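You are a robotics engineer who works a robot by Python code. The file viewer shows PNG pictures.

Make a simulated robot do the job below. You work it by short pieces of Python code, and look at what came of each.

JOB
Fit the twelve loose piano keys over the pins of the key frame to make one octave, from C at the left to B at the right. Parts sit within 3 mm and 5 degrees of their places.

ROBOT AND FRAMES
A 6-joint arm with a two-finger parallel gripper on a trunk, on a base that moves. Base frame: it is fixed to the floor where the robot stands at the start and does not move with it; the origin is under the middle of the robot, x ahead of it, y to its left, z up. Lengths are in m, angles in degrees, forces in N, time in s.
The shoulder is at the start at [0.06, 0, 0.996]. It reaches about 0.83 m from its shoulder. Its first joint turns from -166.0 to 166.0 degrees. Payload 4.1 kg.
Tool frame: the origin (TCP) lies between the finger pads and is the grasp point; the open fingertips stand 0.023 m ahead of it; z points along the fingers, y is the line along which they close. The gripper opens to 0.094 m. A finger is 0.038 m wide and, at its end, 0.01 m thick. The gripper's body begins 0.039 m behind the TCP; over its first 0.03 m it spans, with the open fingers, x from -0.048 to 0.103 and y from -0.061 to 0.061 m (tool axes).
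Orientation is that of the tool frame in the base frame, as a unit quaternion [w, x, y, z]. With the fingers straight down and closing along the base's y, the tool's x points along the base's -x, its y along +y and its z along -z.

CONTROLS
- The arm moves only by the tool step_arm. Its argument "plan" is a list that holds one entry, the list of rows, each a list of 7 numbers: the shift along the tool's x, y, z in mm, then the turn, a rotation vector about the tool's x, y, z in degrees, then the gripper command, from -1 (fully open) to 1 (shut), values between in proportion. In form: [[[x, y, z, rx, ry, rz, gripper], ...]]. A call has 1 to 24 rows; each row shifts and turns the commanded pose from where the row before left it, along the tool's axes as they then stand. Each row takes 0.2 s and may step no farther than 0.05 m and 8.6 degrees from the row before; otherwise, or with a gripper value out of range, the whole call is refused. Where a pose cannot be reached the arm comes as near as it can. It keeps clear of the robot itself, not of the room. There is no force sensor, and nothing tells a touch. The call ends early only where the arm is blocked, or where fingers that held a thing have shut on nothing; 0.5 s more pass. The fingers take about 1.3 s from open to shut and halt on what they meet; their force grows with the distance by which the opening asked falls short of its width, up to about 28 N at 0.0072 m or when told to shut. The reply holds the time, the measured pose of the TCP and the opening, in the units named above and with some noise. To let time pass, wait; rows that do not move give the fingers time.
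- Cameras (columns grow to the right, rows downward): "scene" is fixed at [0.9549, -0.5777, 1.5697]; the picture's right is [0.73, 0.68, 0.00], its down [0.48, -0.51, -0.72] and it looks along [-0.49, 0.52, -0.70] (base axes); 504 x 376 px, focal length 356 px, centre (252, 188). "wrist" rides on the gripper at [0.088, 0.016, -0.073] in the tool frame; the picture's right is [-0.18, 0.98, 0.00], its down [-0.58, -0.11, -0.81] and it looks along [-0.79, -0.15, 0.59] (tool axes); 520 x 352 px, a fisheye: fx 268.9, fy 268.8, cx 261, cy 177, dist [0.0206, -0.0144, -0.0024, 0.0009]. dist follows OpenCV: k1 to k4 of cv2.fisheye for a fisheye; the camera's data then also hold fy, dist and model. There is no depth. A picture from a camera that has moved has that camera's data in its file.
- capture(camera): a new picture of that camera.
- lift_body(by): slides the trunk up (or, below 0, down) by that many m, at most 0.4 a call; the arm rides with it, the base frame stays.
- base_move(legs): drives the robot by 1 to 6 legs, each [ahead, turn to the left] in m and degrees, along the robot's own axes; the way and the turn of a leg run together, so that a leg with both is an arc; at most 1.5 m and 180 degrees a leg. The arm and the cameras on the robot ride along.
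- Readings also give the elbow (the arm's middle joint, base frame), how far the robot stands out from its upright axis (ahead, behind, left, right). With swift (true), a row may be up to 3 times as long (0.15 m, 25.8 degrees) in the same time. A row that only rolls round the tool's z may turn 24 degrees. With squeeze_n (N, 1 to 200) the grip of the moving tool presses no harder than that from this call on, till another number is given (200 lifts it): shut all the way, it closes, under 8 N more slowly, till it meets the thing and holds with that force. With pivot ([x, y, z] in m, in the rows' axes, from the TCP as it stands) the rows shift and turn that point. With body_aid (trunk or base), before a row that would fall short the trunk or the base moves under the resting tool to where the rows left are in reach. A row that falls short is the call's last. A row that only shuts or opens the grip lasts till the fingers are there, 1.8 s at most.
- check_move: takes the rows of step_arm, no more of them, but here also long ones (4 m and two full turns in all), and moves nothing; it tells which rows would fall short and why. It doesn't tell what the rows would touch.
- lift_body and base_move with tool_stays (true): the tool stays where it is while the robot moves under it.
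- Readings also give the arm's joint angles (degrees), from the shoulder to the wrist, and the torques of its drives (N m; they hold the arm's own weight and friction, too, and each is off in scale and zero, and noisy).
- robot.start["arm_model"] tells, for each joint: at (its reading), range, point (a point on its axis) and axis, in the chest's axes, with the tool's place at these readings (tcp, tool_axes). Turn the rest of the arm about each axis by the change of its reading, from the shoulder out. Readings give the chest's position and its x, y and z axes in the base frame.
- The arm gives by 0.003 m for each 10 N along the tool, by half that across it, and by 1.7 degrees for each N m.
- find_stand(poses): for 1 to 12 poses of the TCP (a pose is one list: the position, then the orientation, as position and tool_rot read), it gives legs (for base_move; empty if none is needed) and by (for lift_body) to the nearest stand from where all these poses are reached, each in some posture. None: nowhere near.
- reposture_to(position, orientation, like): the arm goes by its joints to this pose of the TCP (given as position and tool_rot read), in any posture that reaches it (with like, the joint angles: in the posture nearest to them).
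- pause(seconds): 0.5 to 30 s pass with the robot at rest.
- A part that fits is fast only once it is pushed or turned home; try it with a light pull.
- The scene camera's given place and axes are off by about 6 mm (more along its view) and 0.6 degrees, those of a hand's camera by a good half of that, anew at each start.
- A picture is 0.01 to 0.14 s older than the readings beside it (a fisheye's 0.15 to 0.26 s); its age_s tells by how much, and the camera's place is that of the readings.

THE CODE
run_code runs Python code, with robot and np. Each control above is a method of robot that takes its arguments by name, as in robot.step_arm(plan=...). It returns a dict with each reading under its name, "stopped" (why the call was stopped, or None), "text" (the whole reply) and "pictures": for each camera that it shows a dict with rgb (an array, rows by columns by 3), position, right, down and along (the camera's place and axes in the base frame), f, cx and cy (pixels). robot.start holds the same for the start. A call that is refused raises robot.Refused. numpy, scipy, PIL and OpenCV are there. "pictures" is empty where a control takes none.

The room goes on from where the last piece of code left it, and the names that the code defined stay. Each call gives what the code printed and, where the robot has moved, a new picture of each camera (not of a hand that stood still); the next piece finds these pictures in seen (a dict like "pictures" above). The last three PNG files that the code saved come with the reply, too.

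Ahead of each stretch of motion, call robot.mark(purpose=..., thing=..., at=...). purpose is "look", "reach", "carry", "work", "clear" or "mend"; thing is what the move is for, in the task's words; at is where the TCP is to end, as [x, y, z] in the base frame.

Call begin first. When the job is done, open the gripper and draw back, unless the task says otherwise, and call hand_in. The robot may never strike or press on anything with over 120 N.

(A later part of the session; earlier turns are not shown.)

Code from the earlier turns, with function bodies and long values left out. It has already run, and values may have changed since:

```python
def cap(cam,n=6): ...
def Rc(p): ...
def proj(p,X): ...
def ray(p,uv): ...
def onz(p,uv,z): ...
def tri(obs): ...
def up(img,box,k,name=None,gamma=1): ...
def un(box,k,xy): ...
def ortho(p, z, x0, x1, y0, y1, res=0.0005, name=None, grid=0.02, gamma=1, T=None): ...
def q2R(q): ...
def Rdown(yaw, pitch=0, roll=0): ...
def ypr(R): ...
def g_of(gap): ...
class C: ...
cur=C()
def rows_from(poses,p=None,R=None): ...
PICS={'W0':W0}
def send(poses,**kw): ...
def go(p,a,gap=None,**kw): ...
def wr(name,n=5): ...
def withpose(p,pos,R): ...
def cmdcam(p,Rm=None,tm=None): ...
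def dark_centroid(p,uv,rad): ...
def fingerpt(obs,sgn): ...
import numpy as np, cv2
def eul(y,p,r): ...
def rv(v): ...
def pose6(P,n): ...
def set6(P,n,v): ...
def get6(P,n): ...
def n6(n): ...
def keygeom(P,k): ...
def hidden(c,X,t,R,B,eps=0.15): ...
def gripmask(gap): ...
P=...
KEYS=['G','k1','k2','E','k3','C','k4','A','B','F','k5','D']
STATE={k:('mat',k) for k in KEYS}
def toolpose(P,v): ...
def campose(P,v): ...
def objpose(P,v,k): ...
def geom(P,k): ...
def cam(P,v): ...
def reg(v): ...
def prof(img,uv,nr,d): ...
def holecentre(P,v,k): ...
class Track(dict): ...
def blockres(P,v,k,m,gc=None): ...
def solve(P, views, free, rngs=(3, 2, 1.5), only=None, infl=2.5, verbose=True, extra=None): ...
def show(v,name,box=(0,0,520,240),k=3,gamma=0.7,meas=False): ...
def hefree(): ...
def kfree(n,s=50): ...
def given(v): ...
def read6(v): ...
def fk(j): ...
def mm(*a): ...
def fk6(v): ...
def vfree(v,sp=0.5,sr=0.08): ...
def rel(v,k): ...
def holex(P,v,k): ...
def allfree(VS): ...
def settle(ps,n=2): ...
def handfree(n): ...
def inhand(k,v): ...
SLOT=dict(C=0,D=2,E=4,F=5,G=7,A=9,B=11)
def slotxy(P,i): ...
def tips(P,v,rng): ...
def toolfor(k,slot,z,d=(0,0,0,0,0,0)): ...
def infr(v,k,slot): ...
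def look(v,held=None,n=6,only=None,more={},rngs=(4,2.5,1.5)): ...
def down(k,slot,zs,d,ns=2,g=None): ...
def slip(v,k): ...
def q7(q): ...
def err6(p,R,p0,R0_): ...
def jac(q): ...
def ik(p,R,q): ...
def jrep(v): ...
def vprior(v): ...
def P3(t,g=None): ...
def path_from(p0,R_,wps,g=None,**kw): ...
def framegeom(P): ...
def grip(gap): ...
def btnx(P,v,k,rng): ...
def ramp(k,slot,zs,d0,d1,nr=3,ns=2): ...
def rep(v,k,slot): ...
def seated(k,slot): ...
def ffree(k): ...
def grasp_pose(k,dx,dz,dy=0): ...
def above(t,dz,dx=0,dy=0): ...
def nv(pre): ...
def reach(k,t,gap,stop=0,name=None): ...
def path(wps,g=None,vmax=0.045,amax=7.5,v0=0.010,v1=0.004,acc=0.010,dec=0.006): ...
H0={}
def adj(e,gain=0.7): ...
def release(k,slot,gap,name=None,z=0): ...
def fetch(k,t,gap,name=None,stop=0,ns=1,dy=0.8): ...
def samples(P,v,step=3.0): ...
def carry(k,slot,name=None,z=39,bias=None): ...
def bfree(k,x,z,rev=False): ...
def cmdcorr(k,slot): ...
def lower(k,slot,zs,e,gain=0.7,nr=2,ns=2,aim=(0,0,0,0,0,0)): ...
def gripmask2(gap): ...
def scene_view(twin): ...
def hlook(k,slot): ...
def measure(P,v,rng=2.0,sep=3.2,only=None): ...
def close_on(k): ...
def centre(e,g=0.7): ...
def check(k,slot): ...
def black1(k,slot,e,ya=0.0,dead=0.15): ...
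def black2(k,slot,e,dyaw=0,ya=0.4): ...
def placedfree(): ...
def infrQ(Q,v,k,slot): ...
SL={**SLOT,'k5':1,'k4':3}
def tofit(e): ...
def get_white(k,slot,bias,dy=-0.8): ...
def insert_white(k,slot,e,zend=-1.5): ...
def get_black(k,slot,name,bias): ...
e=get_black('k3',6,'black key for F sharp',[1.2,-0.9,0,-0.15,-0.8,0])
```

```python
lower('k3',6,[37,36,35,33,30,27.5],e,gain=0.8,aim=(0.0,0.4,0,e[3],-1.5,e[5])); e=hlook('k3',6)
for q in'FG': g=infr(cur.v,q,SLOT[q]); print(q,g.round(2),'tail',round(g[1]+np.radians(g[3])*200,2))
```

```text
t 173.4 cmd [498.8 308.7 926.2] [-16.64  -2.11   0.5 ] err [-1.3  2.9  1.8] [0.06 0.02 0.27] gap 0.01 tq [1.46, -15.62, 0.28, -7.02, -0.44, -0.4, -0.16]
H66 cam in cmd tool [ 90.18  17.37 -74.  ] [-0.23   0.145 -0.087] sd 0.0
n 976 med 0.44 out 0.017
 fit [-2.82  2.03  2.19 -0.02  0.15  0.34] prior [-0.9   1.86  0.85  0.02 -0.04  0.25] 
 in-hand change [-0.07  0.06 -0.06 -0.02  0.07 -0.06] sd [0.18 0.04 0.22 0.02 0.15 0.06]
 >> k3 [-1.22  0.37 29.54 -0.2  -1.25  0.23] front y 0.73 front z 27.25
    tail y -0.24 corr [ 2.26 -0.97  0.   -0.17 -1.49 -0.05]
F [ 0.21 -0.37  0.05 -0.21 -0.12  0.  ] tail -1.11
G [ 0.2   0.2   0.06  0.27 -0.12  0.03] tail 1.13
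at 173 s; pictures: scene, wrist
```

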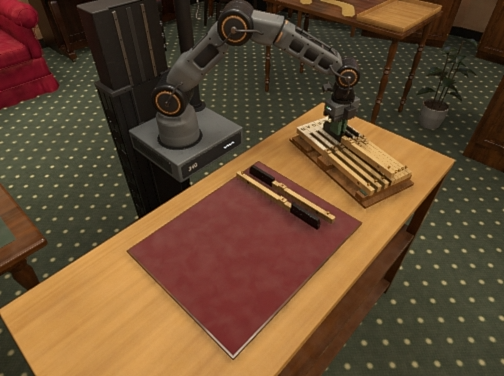

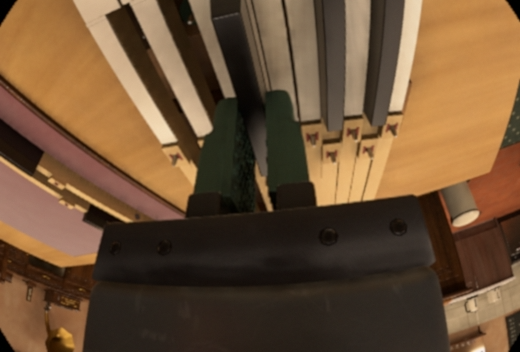

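```python
SL.update(k3=6,k1=8,k2=10)
for k in KEYS:
    if STATE[k][0]=='frame': print(k,infr(cur.v,k,SL[k]).round(2))
def placedfree():
    f={}
    for k,(wh,n) in STATE.items():
        if wh=='frame':
            x,y=slotxy(P,SL[k]); f.update({n+'.x':(x+0.1,.35),n+'.y':(y,.3),n+'.z':(0.05,.15),n+'.yaw':(0,.2),n+'.pitch':(-.12,.05),n+'.roll':(0,.3)})
    return f
e=hlook('k3',6)
for k in KEYS:
    if STATE[k][0]=='frame': print(k,infr(cur.v,k,SL[k]).round(2))
print(fk6(cur.v).round(2),fk6('H65').round(2)); 
for v in['H29','H30','H31','H46','H47','H48','H49','H54','H58','H62']: print(v,(get6(P,v)-fk6(v)).round(2))
show(cur.v,'a.png',(100,0,420,210),5,gamma=.6,meas=True)
```

```text
G [ 0.2   0.2   0.06  0.27 -0.12  0.03]
E [ 0.27 -0.08  0.07 -0.3  -0.12  0.03]
C [ 0.4   0.62  0.11 -0.27 -0.12  0.03]
k4 [ 0.4  -0.14 -0.07 -0.15 -0.14 -0.23]
A [ 0.19  0.17  0.03  0.08 -0.12  0.16]
B [-0.01 -0.38  0.11  0.06 -0.11  0.07]
F [ 0.21 -0.37  0.05 -0.21 -0.12  0.  ]
k5 [ 0.31 -0.31 -0.05 -0.46 -0.14 -0.41]
D [ 0.4  -0.15  0.1  -0.3  -0.12  0.01]
H67 cam in cmd tool [ 90.18  17.37 -74.  ] [-0.23   0.145 -0.087] sd 0.0
n 972 med 0.48 out 0.021
 fit [-2.87  1.95  1.99  0.06  0.05  0.31] prior [-0.9   1.86  0.85  0.02 -0.04  0.25] 
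 in-hand change [-0.11  0.06 -0.12 -0.02  0.12 -0.06] sd [0.18 0.04 0.22 0.02 0.15 0.06]
 >> k3 [-1.2   0.37 29.39 -0.11 -1.3   0.22] front y 0.57 front z 27.0
    tail y 0.03 corr [ 2.22 -0.97  0.   -0.17 -1.44 -0.06]
G [ 0.1   0.04  0.09  0.2  -0.12 -0.01]
E [ 0.16 -0.07  0.06 -0.16 -0.12  0.03]
C [ 0.18  0.44  0.13 -0.13 -0.11 -0.11]
k4 [ 0.23 -0.02 -0.02  0.06 -0.14 -0.21]
A [ 0.09  0.14  0.02  0.1  -0.12  0.13]
B [ 0.06 -0.31  0.1   0.09 -0.11  0.15]
F [ 0.11  0.    0.05  0.   -0.12  0.  ]
k5 [ 0.17 -0.04 -0.03 -0.09 -0.13 -0.37]
D [ 0.27 -0.15  0.07 -0.12 -0.11  0.06]
[-1.32  2.76  2.15  0.17  0.02  0.24] [-0.34  2.1   1.54  0.35 -0.06  0.19]
H29 [-0.61  0.23 -1.41 -0.06  0.08 -0.11]
H30 [-0.33 -0.27  0.05 -0.09 -0.06  0.  ]
H31 [-0.63 -0.5  -0.78 -0.01 -0.08 -0.04]
H46 [-1.01 -0.07 -0.46  0.01 -0.08 -0.07]
H47 [-0.14 -0.4  -0.37 -0.02 -0.14 -0.07]
H48 [-0.42 -0.85 -0.73 -0.08 -0.04 -0.15]
H49 [-0.66 -0.43 -1.09 -0.15  0.07 -0.14]
H54 [-0.62 -1.11 -0.68  0.01 -0.04 -0.  ]
H58 [-0.4  -1.04  1.01  0.07 -0.07  0.07]
H62 [-0.63 -0.95 -0.78  0.08 -0.03 -0.09]
at 173 s; pictures: a.png
```

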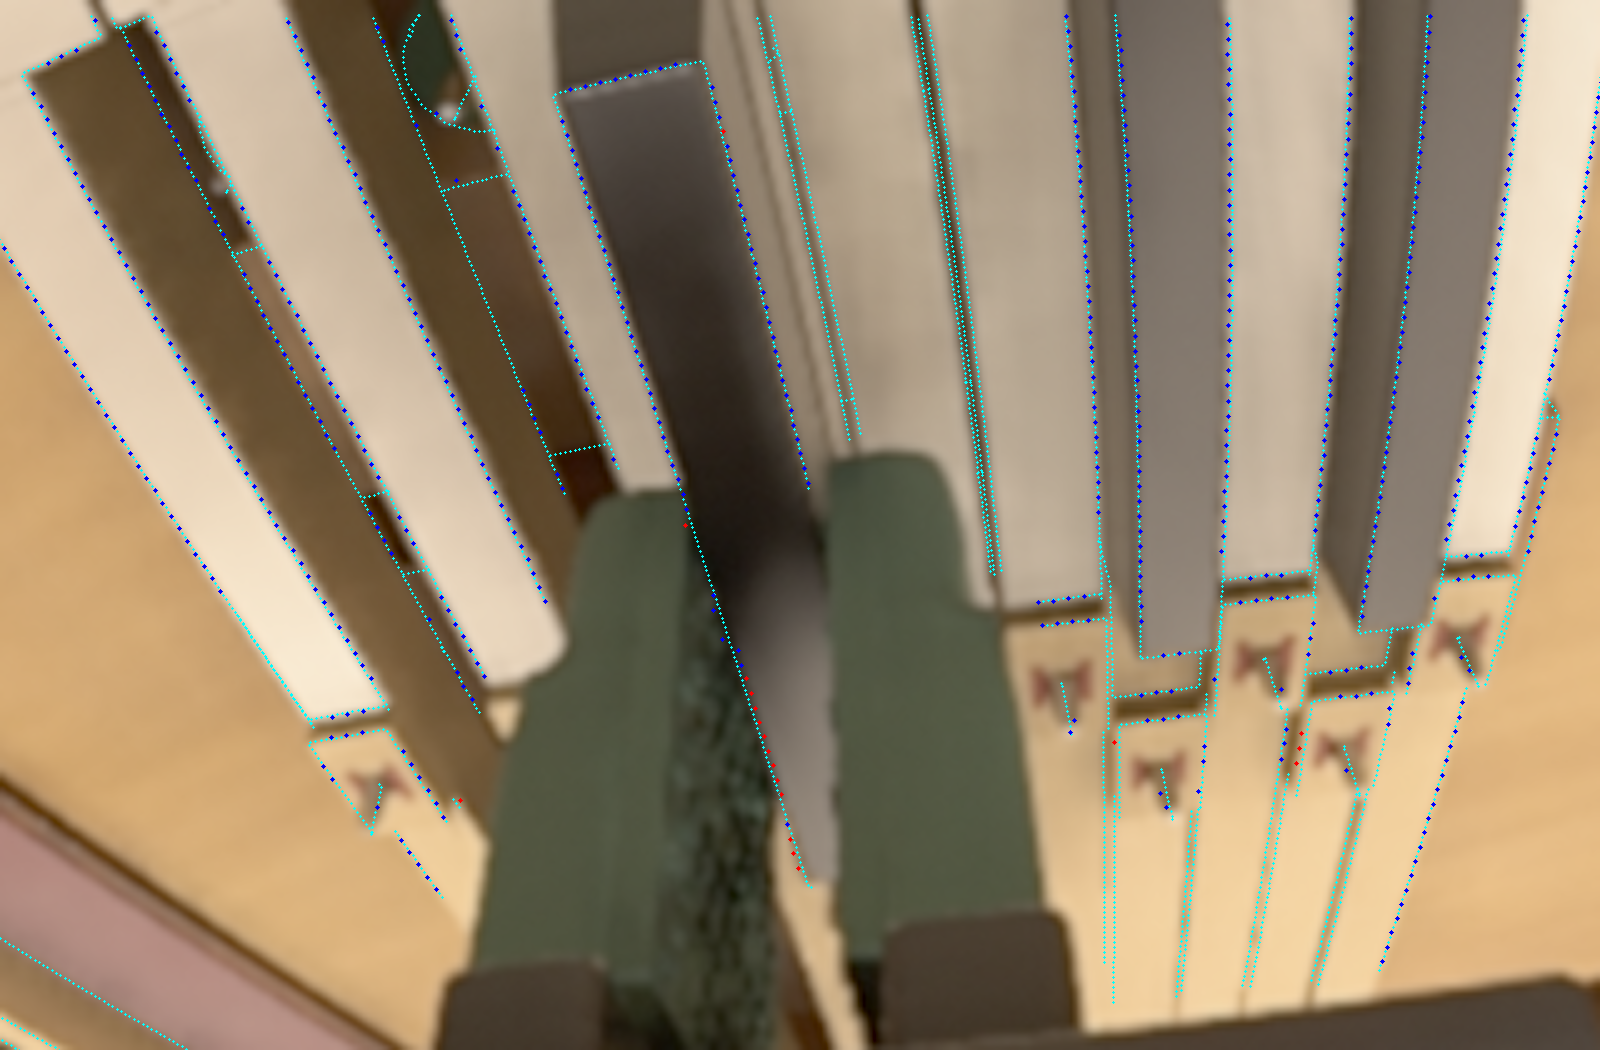

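```python
c=cur.corr+[-0.45,0.1,0,0.03,0,0]
ramp('k3',6,[26.5,24.5,22.5,21],cur.corr,c,nr=2); cur.corr=c; e=hlook('k3',6); print(fk6(cur.v).round(2))
```

```text
t 174.9 cmd [498.4 308.9 919.7] [-16.61  -2.11   0.5 ] err [-0.6  1.6  0.5] [-0.09  0.12  0.14] gap 0.01 tq [0.4, -16.04, 0.24, -7.56, -0.42, -0.47, -0.12]
H68 cam in cmd tool [ 89.8   17.54 -73.33] [-0.083  0.084  0.055] sd 1.1102230246251565e-16
n 971 med 0.48 out 0.024
 fit [-2.69  1.32  1.04  0.01  0.08  0.29] prior [-0.53  1.09  0.3  -0.12  0.02  0.12] 
 in-hand change [-0.05  0.06 -0.01 -0.02  0.05 -0.06] sd [0.18 0.04 0.23 0.02 0.15 0.06]
 >> k3 [-1.25 -0.16 21.99 -0.14 -1.36  0.2 ] front y 0.08 front z 19.5
    tail y -0.59 corr [ 1.82 -0.87  0.   -0.14 -1.51 -0.06]
[-0.62  2.53  1.42 -0.16  0.12  0.2 ]
at 175 s; pictures: scene, wrist
```

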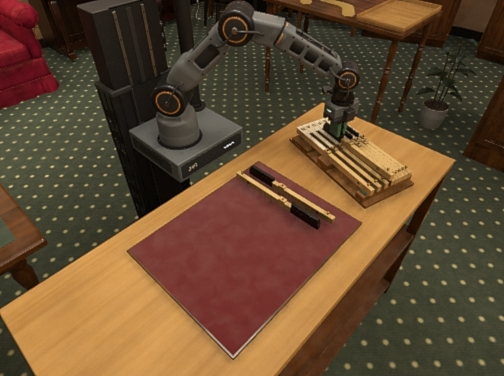

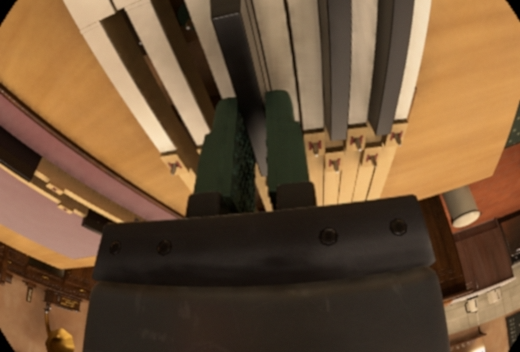

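```python
c=cur.corr+[-0.1,0.35,0,0.06,0.1,0]
ramp('k3',6,[19.5,18,16,14,12.5],cur.corr,c,nr=2,ns=1); cur.corr=c; e=hlook('k3',6)
if e[2]<14.2 and e[4]>-1.7:
    c=cur.corr+[-0.1,0,0,0,0.7,0]
    ramp('k3',6,[11,8.5,6,3,0.3,-1.5],cur.corr,c,nr=5,ns=1); cur.corr=c; e=hlook('k3',6)
```

```text
t 176.2 cmd [498.4 309.2 911.2] [-16.55  -2.01   0.5 ] err [-1.5  2.7  2.9] [-0.15  0.02  0.14] gap 0.01 tq [-0.37, -15.71, 0.22, -7.16, -0.2, -0.31, -0.19]
H69 cam in cmd tool [ 90.29  18.06 -73.78] [-0.18  -0.2    0.122] sd 1.1102230246251565e-16
n 983 med 0.51 out 0.03
 fit [-2.61  1.97  3.45 -0.21 -0.11  0.25] prior [-0.83  1.9   1.55 -0.19 -0.18  0.12] 
 in-hand change [-0.2   0.06 -0.38 -0.02  0.26 -0.06] sd [0.18 0.04 0.23 0.02 0.15 0.06]
 >> k3 [-1.45  0.62 15.62 -0.29 -1.24  0.21] front y 1.16 front z 13.35
    tail y -0.3 corr [ 1.59 -0.52  0.   -0.08 -1.2  -0.06]
at 176 s; pictures: scene, wrist
```

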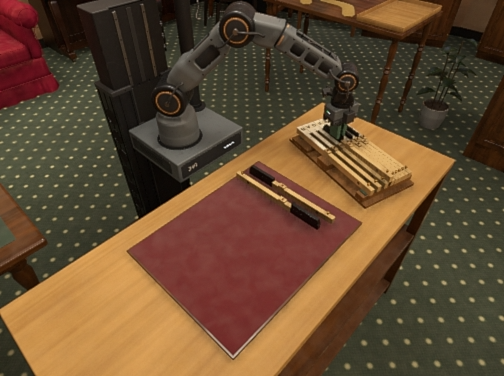

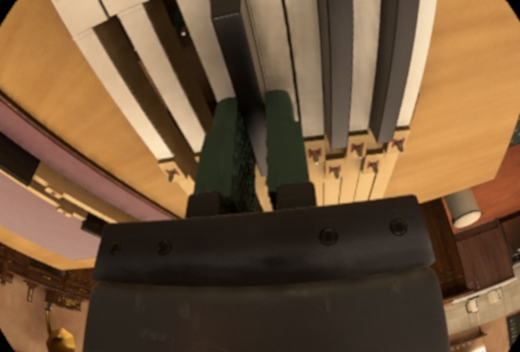

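```python
print(fk6(cur.v).round(2))
c=cur.corr+[0.1,-0.15,0,0.2,0,0]
ramp('k3',6,[11.5,10.5,9.5],cur.corr,c,nr=2,ns=2); cur.corr=c; e=hlook('k3',6); print(fk6(cur.v).round(2))
show('S'+cur.v,'a.png',(285,100,425,215),8); up(PICS['S'+cur.v]['rgb'],(345,140,425,215),14,'b.png'); show(cur.v,'c.png',(100,0,420,210),5,gamma=.6,meas=True)
```

```text
[-0.67  2.66  1.65 -0.2  -0.15  0.11]
t 177.3 cmd [498.4 308.8 908.5] [-16.35  -2.01   0.5 ] err [-1.1  2.6  2.2] [-0.23  0.15  0.24] gap 0.01 tq [1.38, -15.86, 0.44, -7.23, -0.43, -0.33, -0.17]
H70 cam in cmd tool [ 89.04  18.61 -73.76] [-0.13   0.028  0.145] sd 5.551115123125783e-17
n 1002 med 0.48 out 0.029
 fit [-2.66  1.92  1.9  -0.18 -0.03  0.4 ] prior [-0.34  1.94  1.03 -0.24 -0.01  0.19] 
 in-hand change [-0.07  0.06 -0.06 -0.02  0.06 -0.06] sd [0.18 0.04 0.23 0.02 0.16 0.06]
 >> k3 [-1.35  0.53 11.64 -0.07 -1.32  0.34] front y 0.65 front z 9.22
    tail y 0.33 corr [ 1.81 -0.67  0.    0.12 -1.4  -0.06]
[-1.21  2.59  2.28 -0.18  0.02  0.17]
at 177 s; pictures: scene, wrist, a.png, b.png, c.png
```

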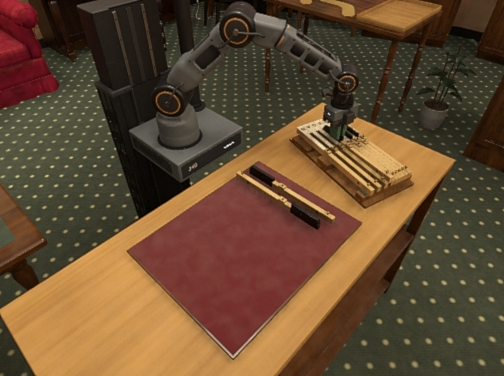

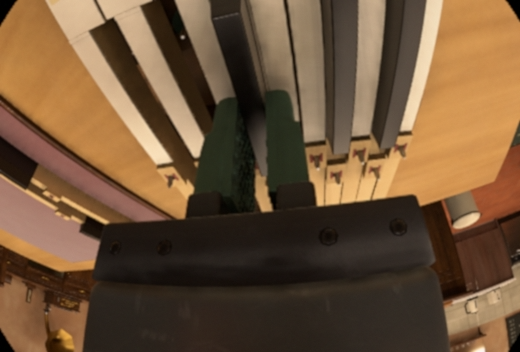

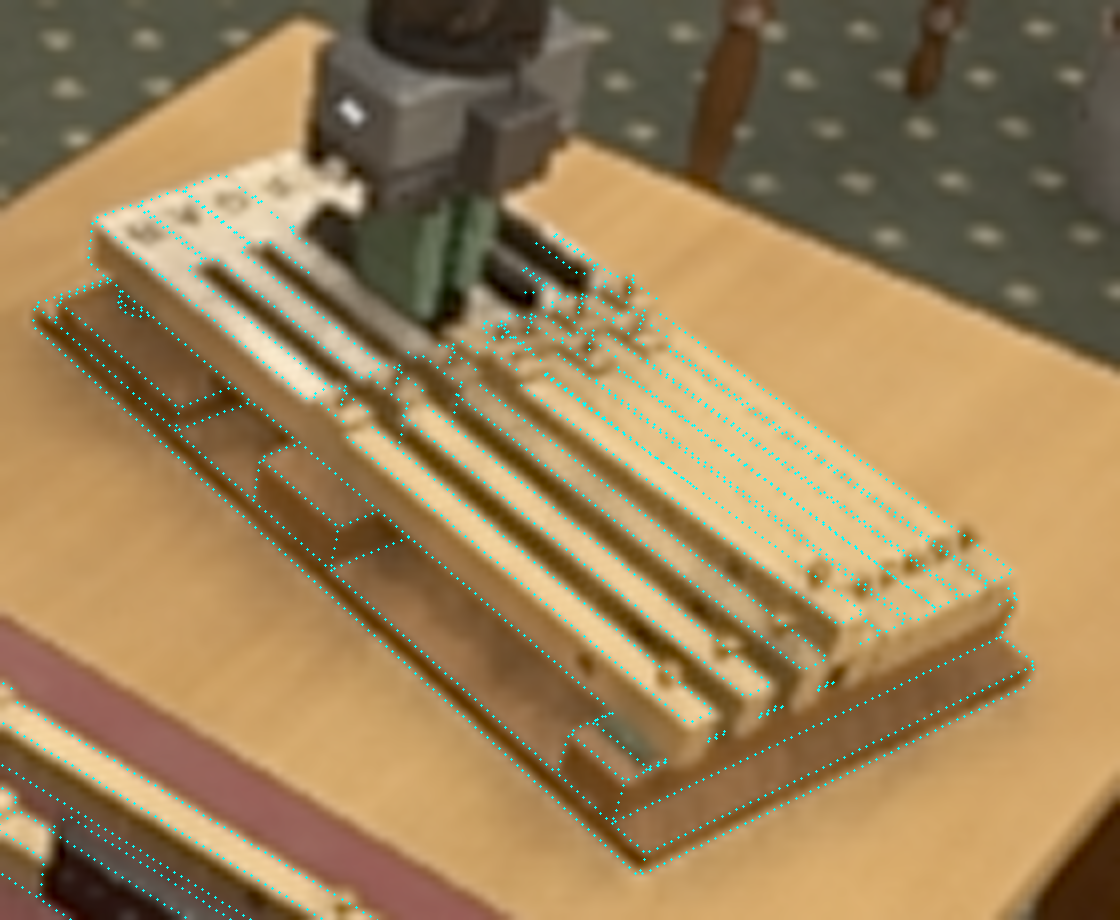

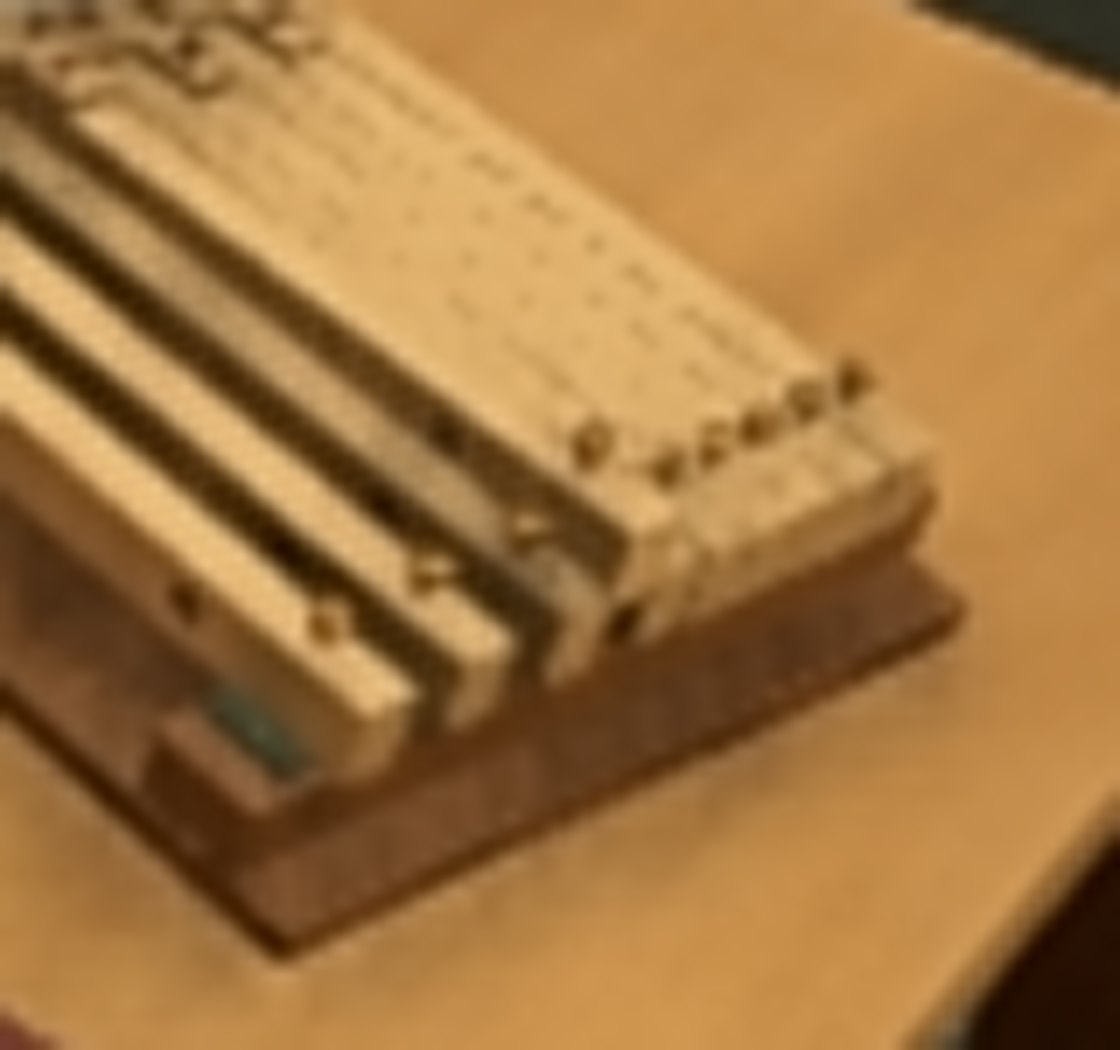

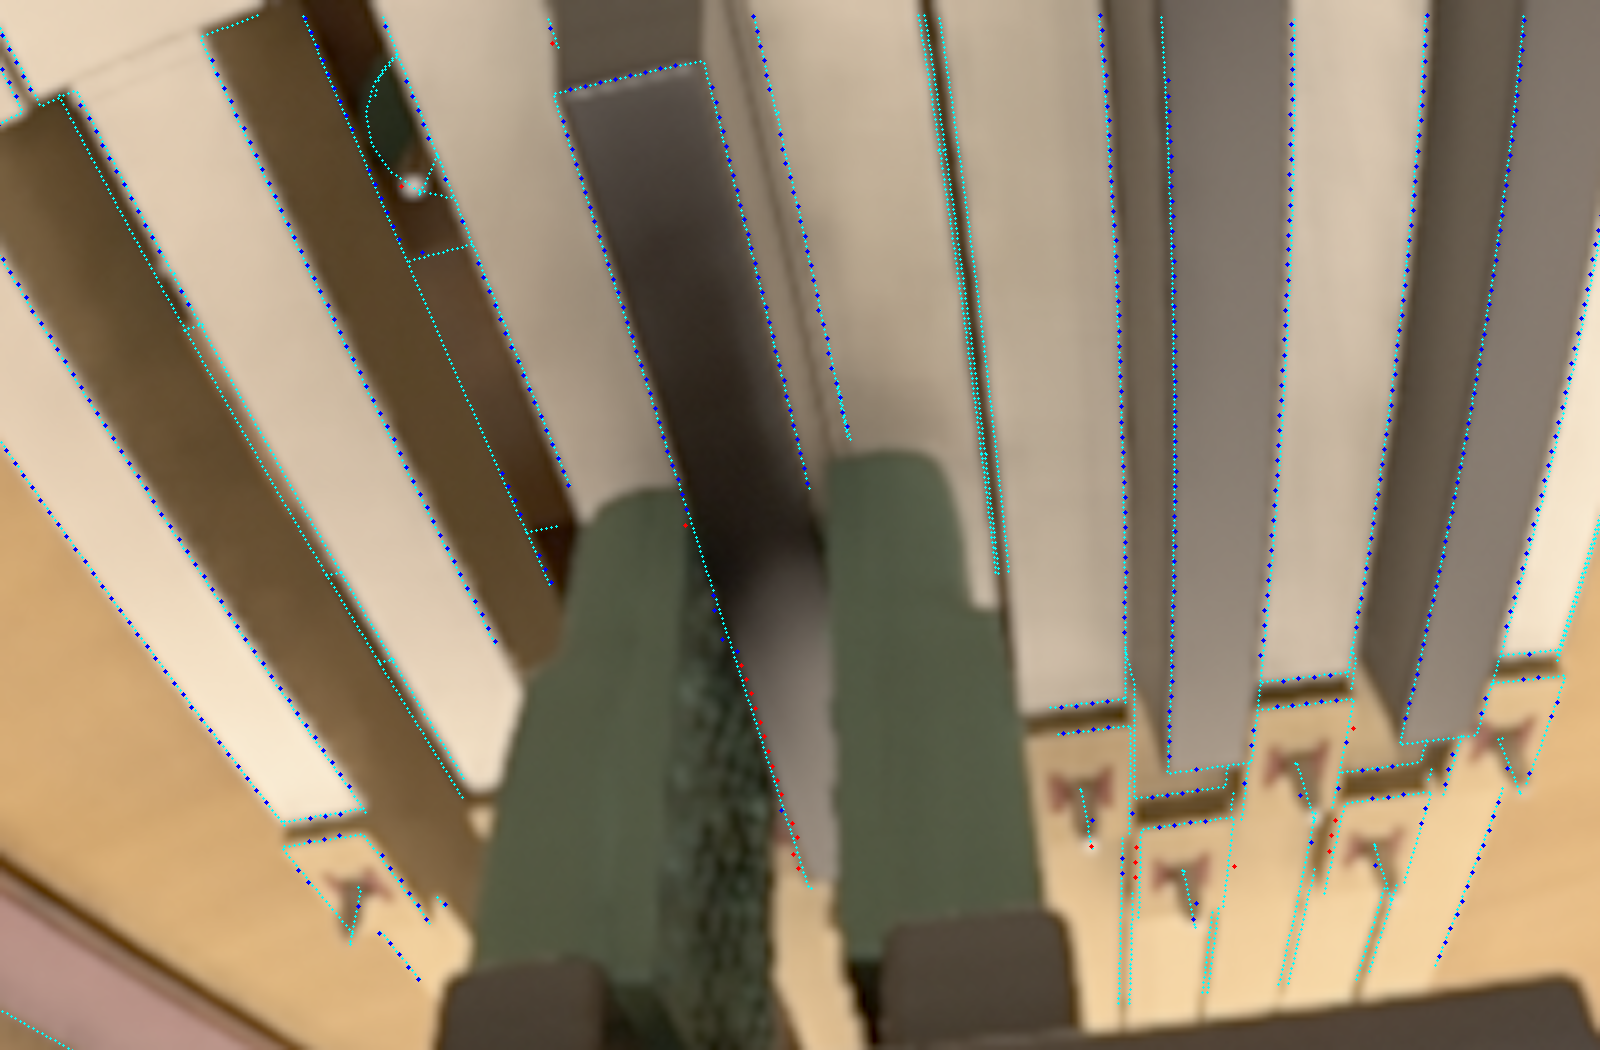

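```python
XO=dict(C=.45,k5=.6,D=.65,k4=.55,E=.7,F=.4,G=.25,A=.1,B=.1,k3=.2,k1=.2,k2=.2)
def placedfree():
    f={}
    for k,(wh,n) in STATE.items():
        if wh=='frame':
            x,y=slotxy(P,SL[k]); f.update({n+'.x':(x+XO[k],.35),n+'.y':(y,.3),n+'.z':(0.05,.15),n+'.yaw':(0,.2),n+'.pitch':(-.12,.05),n+'.roll':(0,.3)})
    return f
c=cur.corr+[-0.2,0,0,0.05,0.7,0]
ramp('k3',6,[8.5,6.5,4,1.5,-0.8,-2.3],cur.corr,c,nr=5,ns=2); cur.corr=c; e=hlook('k3',6)
```

```text
t 179.0 cmd [498.7 308.6 897.2] [-16.3   -1.31   0.5 ] err [-0.7  2.5  2.6] [-0.15 -0.21  0.18] gap 0.01 tq [1.27, -15.14, 0.17, -5.96, -0.49, -0.43, -0.08]
H71 cam in cmd tool [ 89.78  18.78 -76.14] [-0.108 -0.255 -0.017] sd 5.551115123125783e-17
n 1019 med 0.45 out 0.022
 fit [-2.23  1.65  3.2  -0.06 -0.23  0.34] prior [-0.33  2.12  2.79 -0.12 -0.31  0.06] 
 in-hand change [ 0.53  0.06 -0.36 -0.01 -0.36 -0.05] sd [0.27 0.04 0.27 0.02 0.23 0.06]
 >> k3 [-0.29  0.54  0.74  0.11 -1.24  0.34] front y 0.34 front z -1.54
    tail y 0.88 corr [ 2.22 -0.66  0.    0.17 -1.12 -0.05]
at 179 s; pictures: scene, wrist
```

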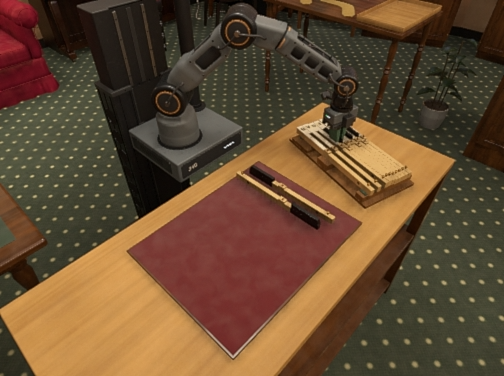

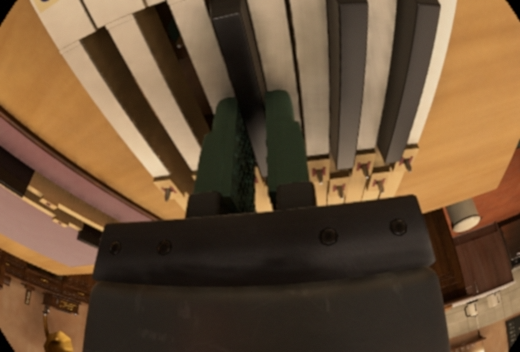

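```python
cur.corr[0]-=0.3
release('k3',6,17.5,'black key for F sharp',z=-1.2)
e=get_black('k1',8,'black key for G sharp',[1.3,-0.9,0,-0.15,-1.2,0]); print(infr(cur.v,'k3',6).round(2),fk6(cur.v).round(2))
```

```text
t 179.9 cmd [498.5 308.7 898.6] [-16.3   -1.31   0.5 ] err [-0.2  2.5  0.7] [-0.03 -0.05 -0.3 ] gap 0.0175 tq [0.1, -15.26, 0.44, -6.02, -0.08, -0.07, -0.07]
rows 14
t 183.2 cmd [438.4  33.1 873.4] [0.27 0.   0.2 ] err [-0.8  2.1 -0.7] [ 0.07 -0.    0.26] gap 0.0175 tq [-0.24, -10.5, 0.36, -4.97, -0.05, -0.12, -0.07]
t 184.4 cmd [438.4  33.1 873.4] [0.27 0.   0.2 ] err [-0.8  2.1 -0.8] [-0.05 -0.    0.14] gap 0.0104 tq [0.32, -10.46, 0.04, -5.01, -0.06, -0.05, -0.16]
G72 cam in cmd tool [ 88.71  18.3  -72.76] [-0.076 -0.239 -0.012] sd 5.551115123125783e-17
n 331 med 0.55 out 0.003
 fit [-0.45  2.16 -1.18 -0.07 -0.28  0.22] prior [-0.22  1.57 -0.06 -0.08 -0.17  0.11] sd [0.34 0.19 0.22 0.07 0.06 0.08]
 in hand [ 61.12   0.8  -46.93   0.34   0.28  -0.42] moved [-0.1   1.42  0.    0.27  0.    0.  ]
rows 13
t 187.5 cmd [489.8 282.9 936.7] [-16.64  -1.75   0.5 ] err [-2.8  4.3  0.4] [0.19 0.21 0.07] gap 0.0104 tq [0.62, -15.56, 0.36, -6.74, -0.17, -0.11, -0.13]
H73 cam in cmd tool [ 90.02  18.93 -73.26] [-0.109  0.268 -0.059] sd 0.0
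n 848 med 0.57 out 0.042
 fit [-2.35  3.15  0.26  0.07  0.2   0.31] prior [-1.36  3.22  0.16  0.07  0.16  0.14] 
 in-hand change [-0.3   0.04  0.01 -0.01  0.19 -0.04] sd [0.18 0.04 0.22 0.02 0.15 0.06]
 >> k1 [-2.37  1.76 37.96 -0.09 -0.73  0.2 ] front y 1.93 front z 36.62
    tail y 1.48 corr [ 1.   -0.86  0.   -0.16 -1.01 -0.04]
   neighbour G [ 0.25  0.02  0.05  0.02 -0.12 -0.01] tail 0.09
   neighbour A [ 0.09  0.09  0.07  0.1  -0.12 -0.04] tail 0.43
[ 0.29  0.33  0.07 -0.02 -0.12 -0.19] [-1.52  4.15  0.04  0.07  0.3   0.09]
at 188 s; pictures: scene, wrist, a.png, b.png
```

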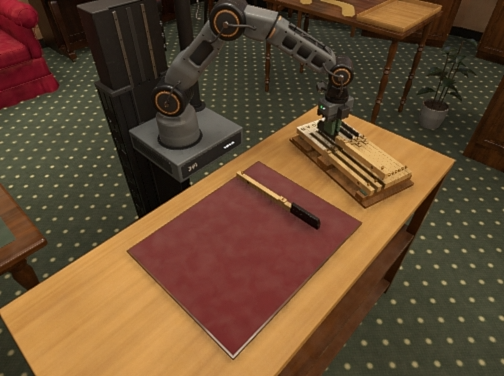

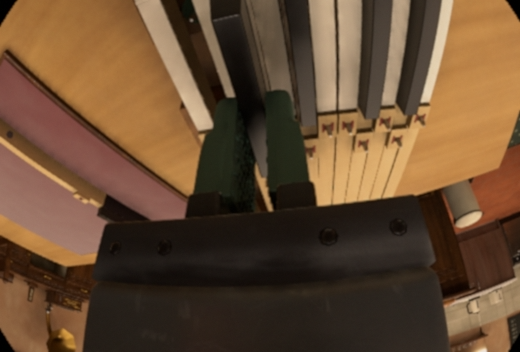

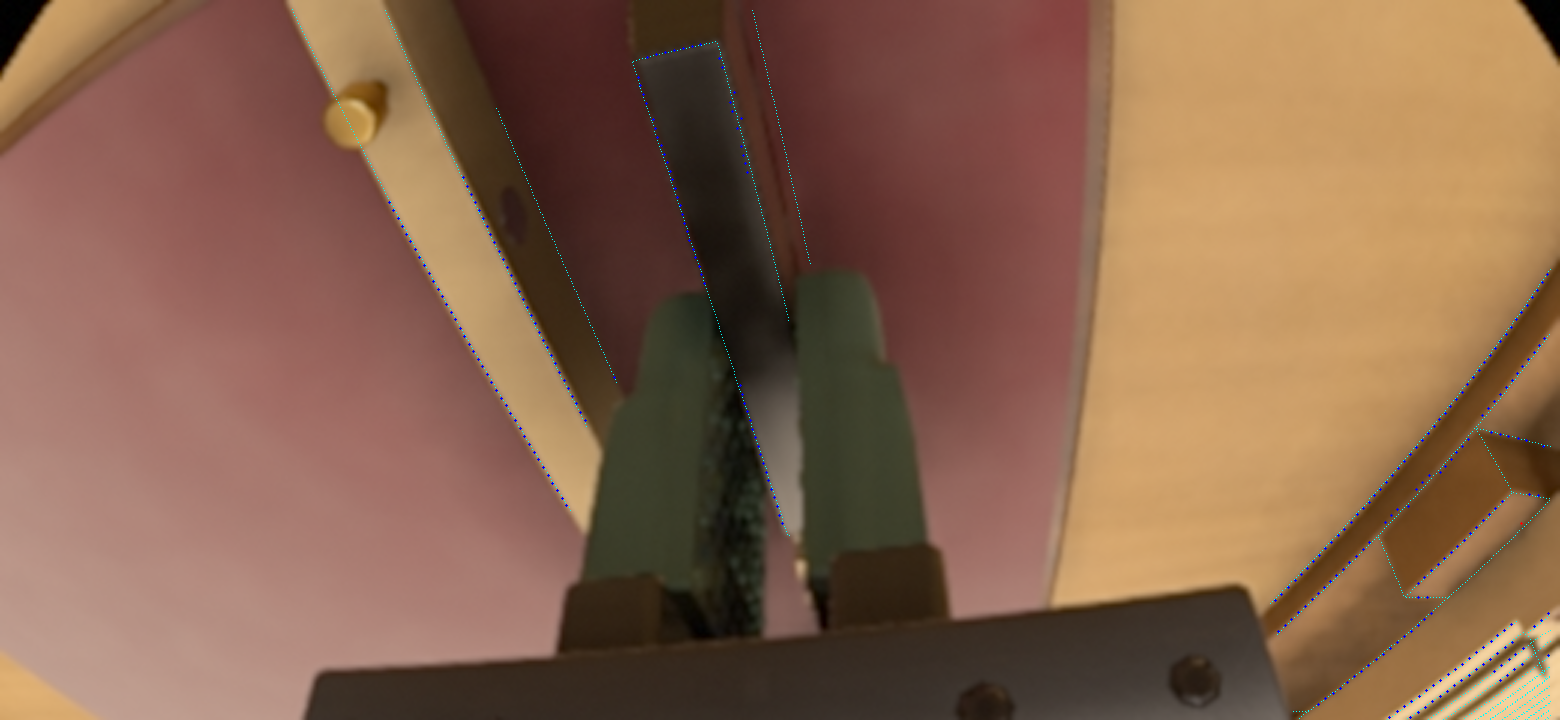

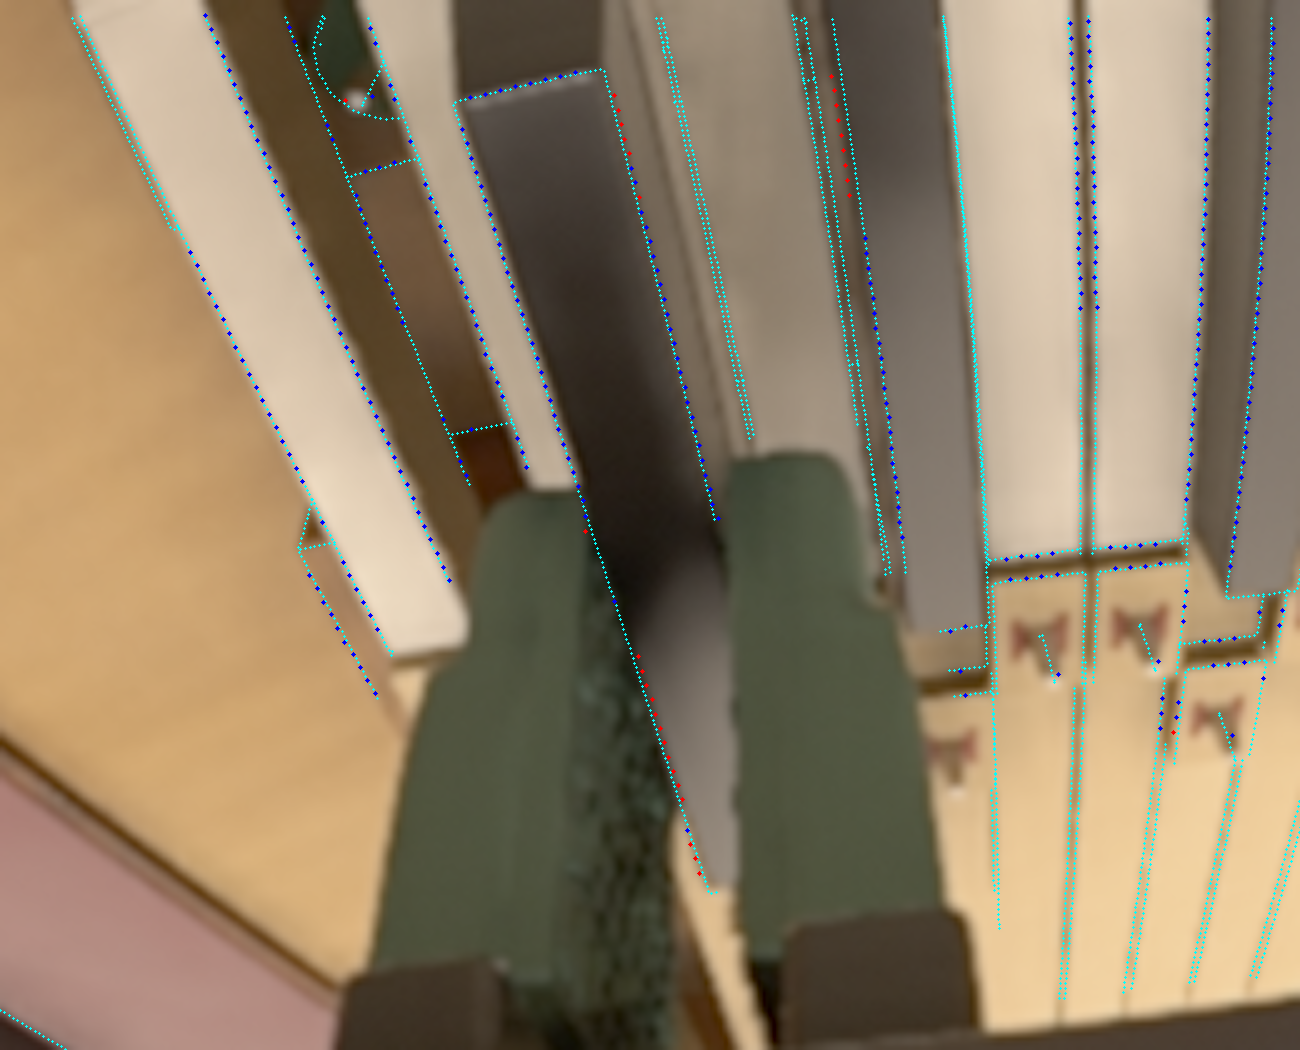

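```python
lower('k1',8,[37.5,37,36.3],e,gain=0.8,nr=3,aim=(-0.7,0.35,0,e[3],-1.2,e[5])); e=hlook('k1',8)
if abs(e[0]+0.7)<0.9 and abs(e[1]-.35)<0.9:
    lower('k1',8,[35.3,34,32,29.5,27.3],e,gain=0.6,aim=(-0.7,0.35,0,e[3] if abs(e[3])<.13 else 0,e[4],e[5])); e=hlook('k1',8)
```

```text
t 188.6 cmd [490.5 281.5 934.6] [-16.64  -2.13   0.5 ] err [-0.5  4.5  0.2] [-0.05 -0.24 -0.04] gap 0.0104 tq [0.08, -15.39, 0.52, -6.86, -0.09, -0.13, -0.15]
H74 cam in cmd tool [ 88.37  18.95 -73.81] [-0.022 -0.278 -0.164] sd 5.551115123125783e-17
n 920 med 0.57 out 0.032
 fit [-1.43  2.01  0.42  0.07 -0.3   0.05] prior [ 0.25  2.96  0.6  -0.01 -0.29 -0.1 ] 
 in-hand change [-0.19  0.02  0.14 -0.01  0.08 -0.05] sd [0.18 0.04 0.23 0.02 0.15 0.06]
 >> k1 [ 0.71 -0.31 37.15 -0.09 -1.76  0.08] front y -0.15 front z 33.92
    tail y -0.59 corr [ 2.44 -2.01  0.   -0.15 -1.49 -0.05]
at 189 s; pictures: scene, wrist
```

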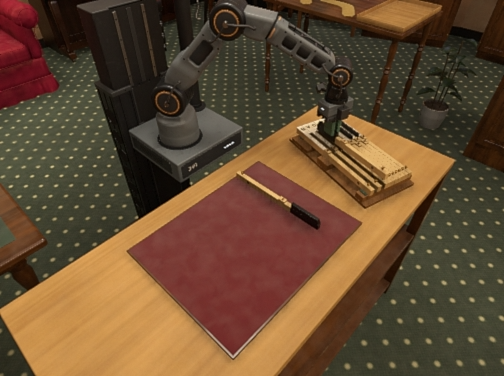

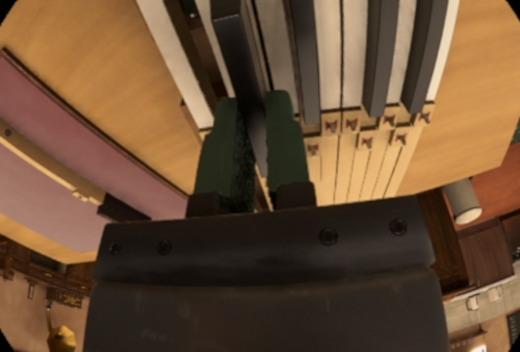

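```python
lower('k1',8,[35.8,35.3,34.8],e,gain=0.6,nr=3,aim=(-0.6,0.35,0,e[3],e[4],e[5])); e=hlook('k1',8)
if abs(e[0]+0.6)<0.9 and abs(e[1]-.35)<0.9:
    lower('k1',8,[34,32.5,30.5,28.5,27.3],e,gain=0.5,aim=(-0.6,0.35,0,e[3] if abs(e[3])<.13 else 0,e[4],e[5])); e=hlook('k1',8)
```

```text
t 189.7 cmd [489.9 282.1 932.9] [-16.64  -2.13   0.5 ] err [-1.4  3.2  0.5] [-0.05 -0.24 -0.04] gap 0.0104 tq [0.48, -15.17, 0.45, -6.87, -0.16, -0.17, -0.11]
H75 cam in cmd tool [ 90.12  19.67 -73.51] [-0.018 -0.27  -0.063] sd 2.220446049250313e-16
n 908 med 0.57 out 0.025
 fit [-1.09  1.84  0.73  0.05 -0.28  0.02] prior [-0.49  2.95  0.54 -0.06 -0.29 -0.1 ] 
 in-hand change [-0.2   0.02  0.1  -0.01  0.1  -0.05] sd [0.18 0.04 0.23 0.02 0.15 0.06]
 >> k1 [ 0.28 -0.03 35.78 -0.11 -1.74  0.05] front y 0.18 front z 32.6
    tail y -0.38 corr [ 1.64 -1.61  0.   -0.16 -1.47 -0.05]
t 191.2 cmd [489.5 282.4 925.5] [-16.64  -2.13   0.5 ] err [-1.3  3.3  1.1] [-0.05 -0.26 -0.15] gap 0.0104 tq [0.05, -14.74, 0.38, -7.42, -0.09, -0.18, -0.13]
H76 cam in cmd tool [ 88.69  17.38 -72.23] [-0.085 -0.17  -0.026] sd 0.0
n 899 med 0.54 out 0.029
 fit [-1.76  1.86  1.24  0.07 -0.23  0.08] prior [-0.26  1.6   0.25 -0.07 -0.24 -0.1 ] 
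 in-hand change [-0.29  0.04  0.05 -0.01  0.18 -0.04] sd [0.18 0.04 0.22 0.02 0.15 0.06]
 >> k1 [-0.94  0.07 28.7  -0.1  -1.6   0.1 ] front y 0.25 front z 25.78
    tail y -0.23 corr [ 1.12 -1.4   0.   -0.16 -1.39 -0.04]
at 191 s; pictures: scene, wrist
```

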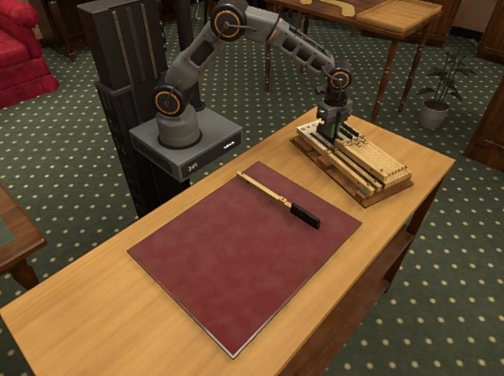

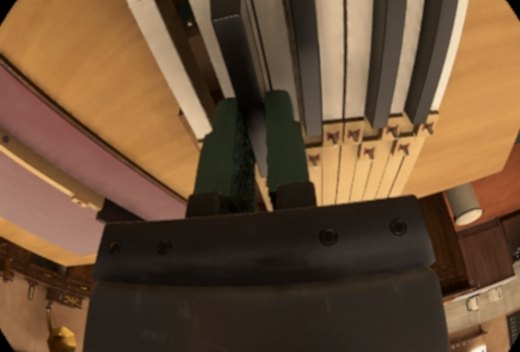

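```python
c=cur.corr+[0.25,0.15,0,0.05,0.3,0]
ramp('k1',8,[25.5,23.5,21,18.5,16,13.5,11.5],cur.corr,c,nr=4,ns=2); cur.corr=c; e=hlook('k1',8)
if e[2]<13.8 and e[4]>-1.8 and cur.r['joint torques'][1]<-13.5:
    c=cur.corr+[0,0,0,0,0.6,0]; c[1]-=0.4*(e[1]-.3)
    ramp('k1',8,[10,7.5,5,2,-0.5,-2],cur.corr,c,nr=5,ns=2); cur.corr=c; e=hlook('k1',8)
```

```text
t 193.1 cmd [490.  282.4 910. ] [-16.59  -1.83   0.5 ] err [0.4 3.  2.2] [-0.22  0.17  0.09] gap 0.0104 tq [1.17, -14.59, 0.46, -7.53, -0.39, -0.67, -0.22]
H77 cam in cmd tool [ 88.95  18.47 -74.07] [-0.029  0.099  0.072] sd 1.1102230246251565e-16
n 993 med 0.49 out 0.022
 fit [-1.53  2.22  1.46 -0.07  0.04  0.32] prior [ 0.06  2.04  1.16 -0.2   0.07  0.09] 
 in-hand change [-0.31  0.05  0.01 -0.01  0.19 -0.05] sd [0.19 0.04 0.23 0.02 0.15 0.06]
 >> k1 [-0.85  0.61 12.78 -0.18 -0.95  0.24] front y 0.94 front z 11.04
    tail y 0.05 corr [ 1.35 -1.24  0.   -0.11 -1.08 -0.05]
t 194.8 cmd [490.4 282.1 897.2] [-16.59  -1.23   0.5 ] err [-1.6  2.7  2.7] [-0.1  -0.31  0.07] gap 0.0104 tq [0.16, -13.54, 0.61, -6.37, -0.06, -0.27, -0.18]
H78 cam in cmd tool [ 90.86  18.39 -73.48] [-0.113 -0.407 -0.046] sd 5.551115123125783e-17
n 1027 med 0.46 out 0.03
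 fit [-2.1   2.06  2.52  0.09 -0.4   0.23] prior [-0.92  2.19  1.47 -0.09 -0.42 -0.03] 
 in-hand change [ 0.38  0.05 -0.41 -0.01 -0.25 -0.05] sd [0.27 0.04 0.26 0.02 0.22 0.06]
 >> k1 [-0.3   0.38  0.46 -0.03 -1.24  0.29] front y 0.44 front z -1.82
    tail y 0.27 corr [ 2.05 -1.36  0.   -0.11 -0.93 -0.05]
at 195 s; pictures: scene, wrist
```

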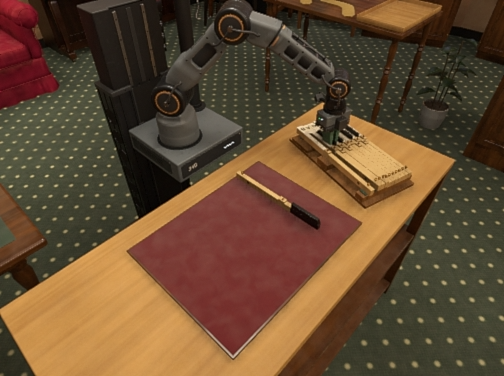

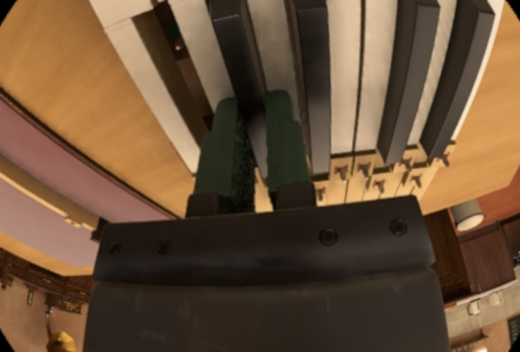

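```python
set6(P,'k2h',[-56,0.3,-47.3,180,0.5,0.5])
t2=grasp_pose('k2',-55.5,48); tt=toolfor('k2',10,40); print(t2,tt)
chk=[P3(above(t2,60)),P3(t2),P3(above(t2,70)),P3((mm(550,110,965),(80,0,0))),P3(tt),P3(toolfor('k2',10,0))]
r=robot.check_move(plan=[rows_from(chk)]); print(r['text'])
assert r['text'].startswith('every row')
release('k1',8,17,'black key for G sharp',z=-1.0)
P['wk']=9.4
fetch('k2',t2,18,'black key for A sharp',dy=-2.0); v=close_on('k2'); print(cur.r['text'])
```

```text
(array([ 0.59143168, -0.00796505,  0.87357731]), array([-0.25594462,  0.        ,  0.2       ])) (array([0.48706396, 0.25732347, 0.94032815]), array([163.49167851,   0.49998096,   0.50001904]))
every row is in reach
t 195.9 cmd [490.4 282.1 898.6] [-16.59  -1.23   0.5 ] err [-1.4  2.8  1.8] [0.01 0.03 0.02] gap 0.0178 tq [0.08, -14.92, 0.36, -6.31, -0.1, -0.1, -0.09]
rows 15
t 199.3 cmd [591.4 -10.  873.6] [-0.26  0.    0.2 ] err [-2.   3.6  1. ] [-0.09  0.    0.37] gap 0.0174 tq [0.21, -16.41, 0.3, -6.21, -0.13, -0.08, -0.11]
t 200.2 cmd [591.4 -10.  873.6] [-0.26  0.    0.2 ] err [-2.   3.6  1. ] [-0.09  0.    0.26] gap 0.0103 tq [0.07, -16.23, 0.31, -6.32, -0.09, -0.1, -0.11]
G79 cam in cmd tool [ 90.12  18.72 -72.36] [-0.336 -0.005 -0.1  ] sd 1.1102230246251565e-16
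n 200 med 0.64 out 0.05
 fit [-1.61  1.99 -0.35 -0.03 -0.09  0.47] prior [-1.34  2.71  0.15 -0.05 -0.05  0.3 ] sd [0.42 0.5  0.28 0.11 0.11 0.1 ]
 in hand [ -53.99   -0.04  -47.57 -179.56   -0.09    0.67] moved [-0.02  0.22  0.    0.41  0.    0.  ]
time_s: 200.2
position: [0.5894, -0.0064, 0.8746]
tool_rot: [0.0, 0.003, 1.0, 0.004]
finger_gap: 0.0103
joint angles: [0.9, 40.5, 0.0, 83.5, 0.6, 56.0, -0.9]
joint torques: [0.07, -16.23, 0.31, -6.32, -0.09, -0.1, -0.11]
elbow: [0.2913, 0.0006, 1.2108]
joints allow a turn about the tool's z of: [170.0, -170.0]
trunk travel left (down, up): [-0.426, 0.164]
robot x, y, heading: [0.0, 0.001, -0.1]
stands out: [0.638, 0.255, 0.276, 0.268]
chest position: [0.0004, 0.0002, 0.9961]
chest axes: [[1.0, 0.0, 0.0], [0.0, 1.0, 0.0], [0.0, 0.0, 1.0]]
at 200 s; pictures: scene, wrist, a.png
```

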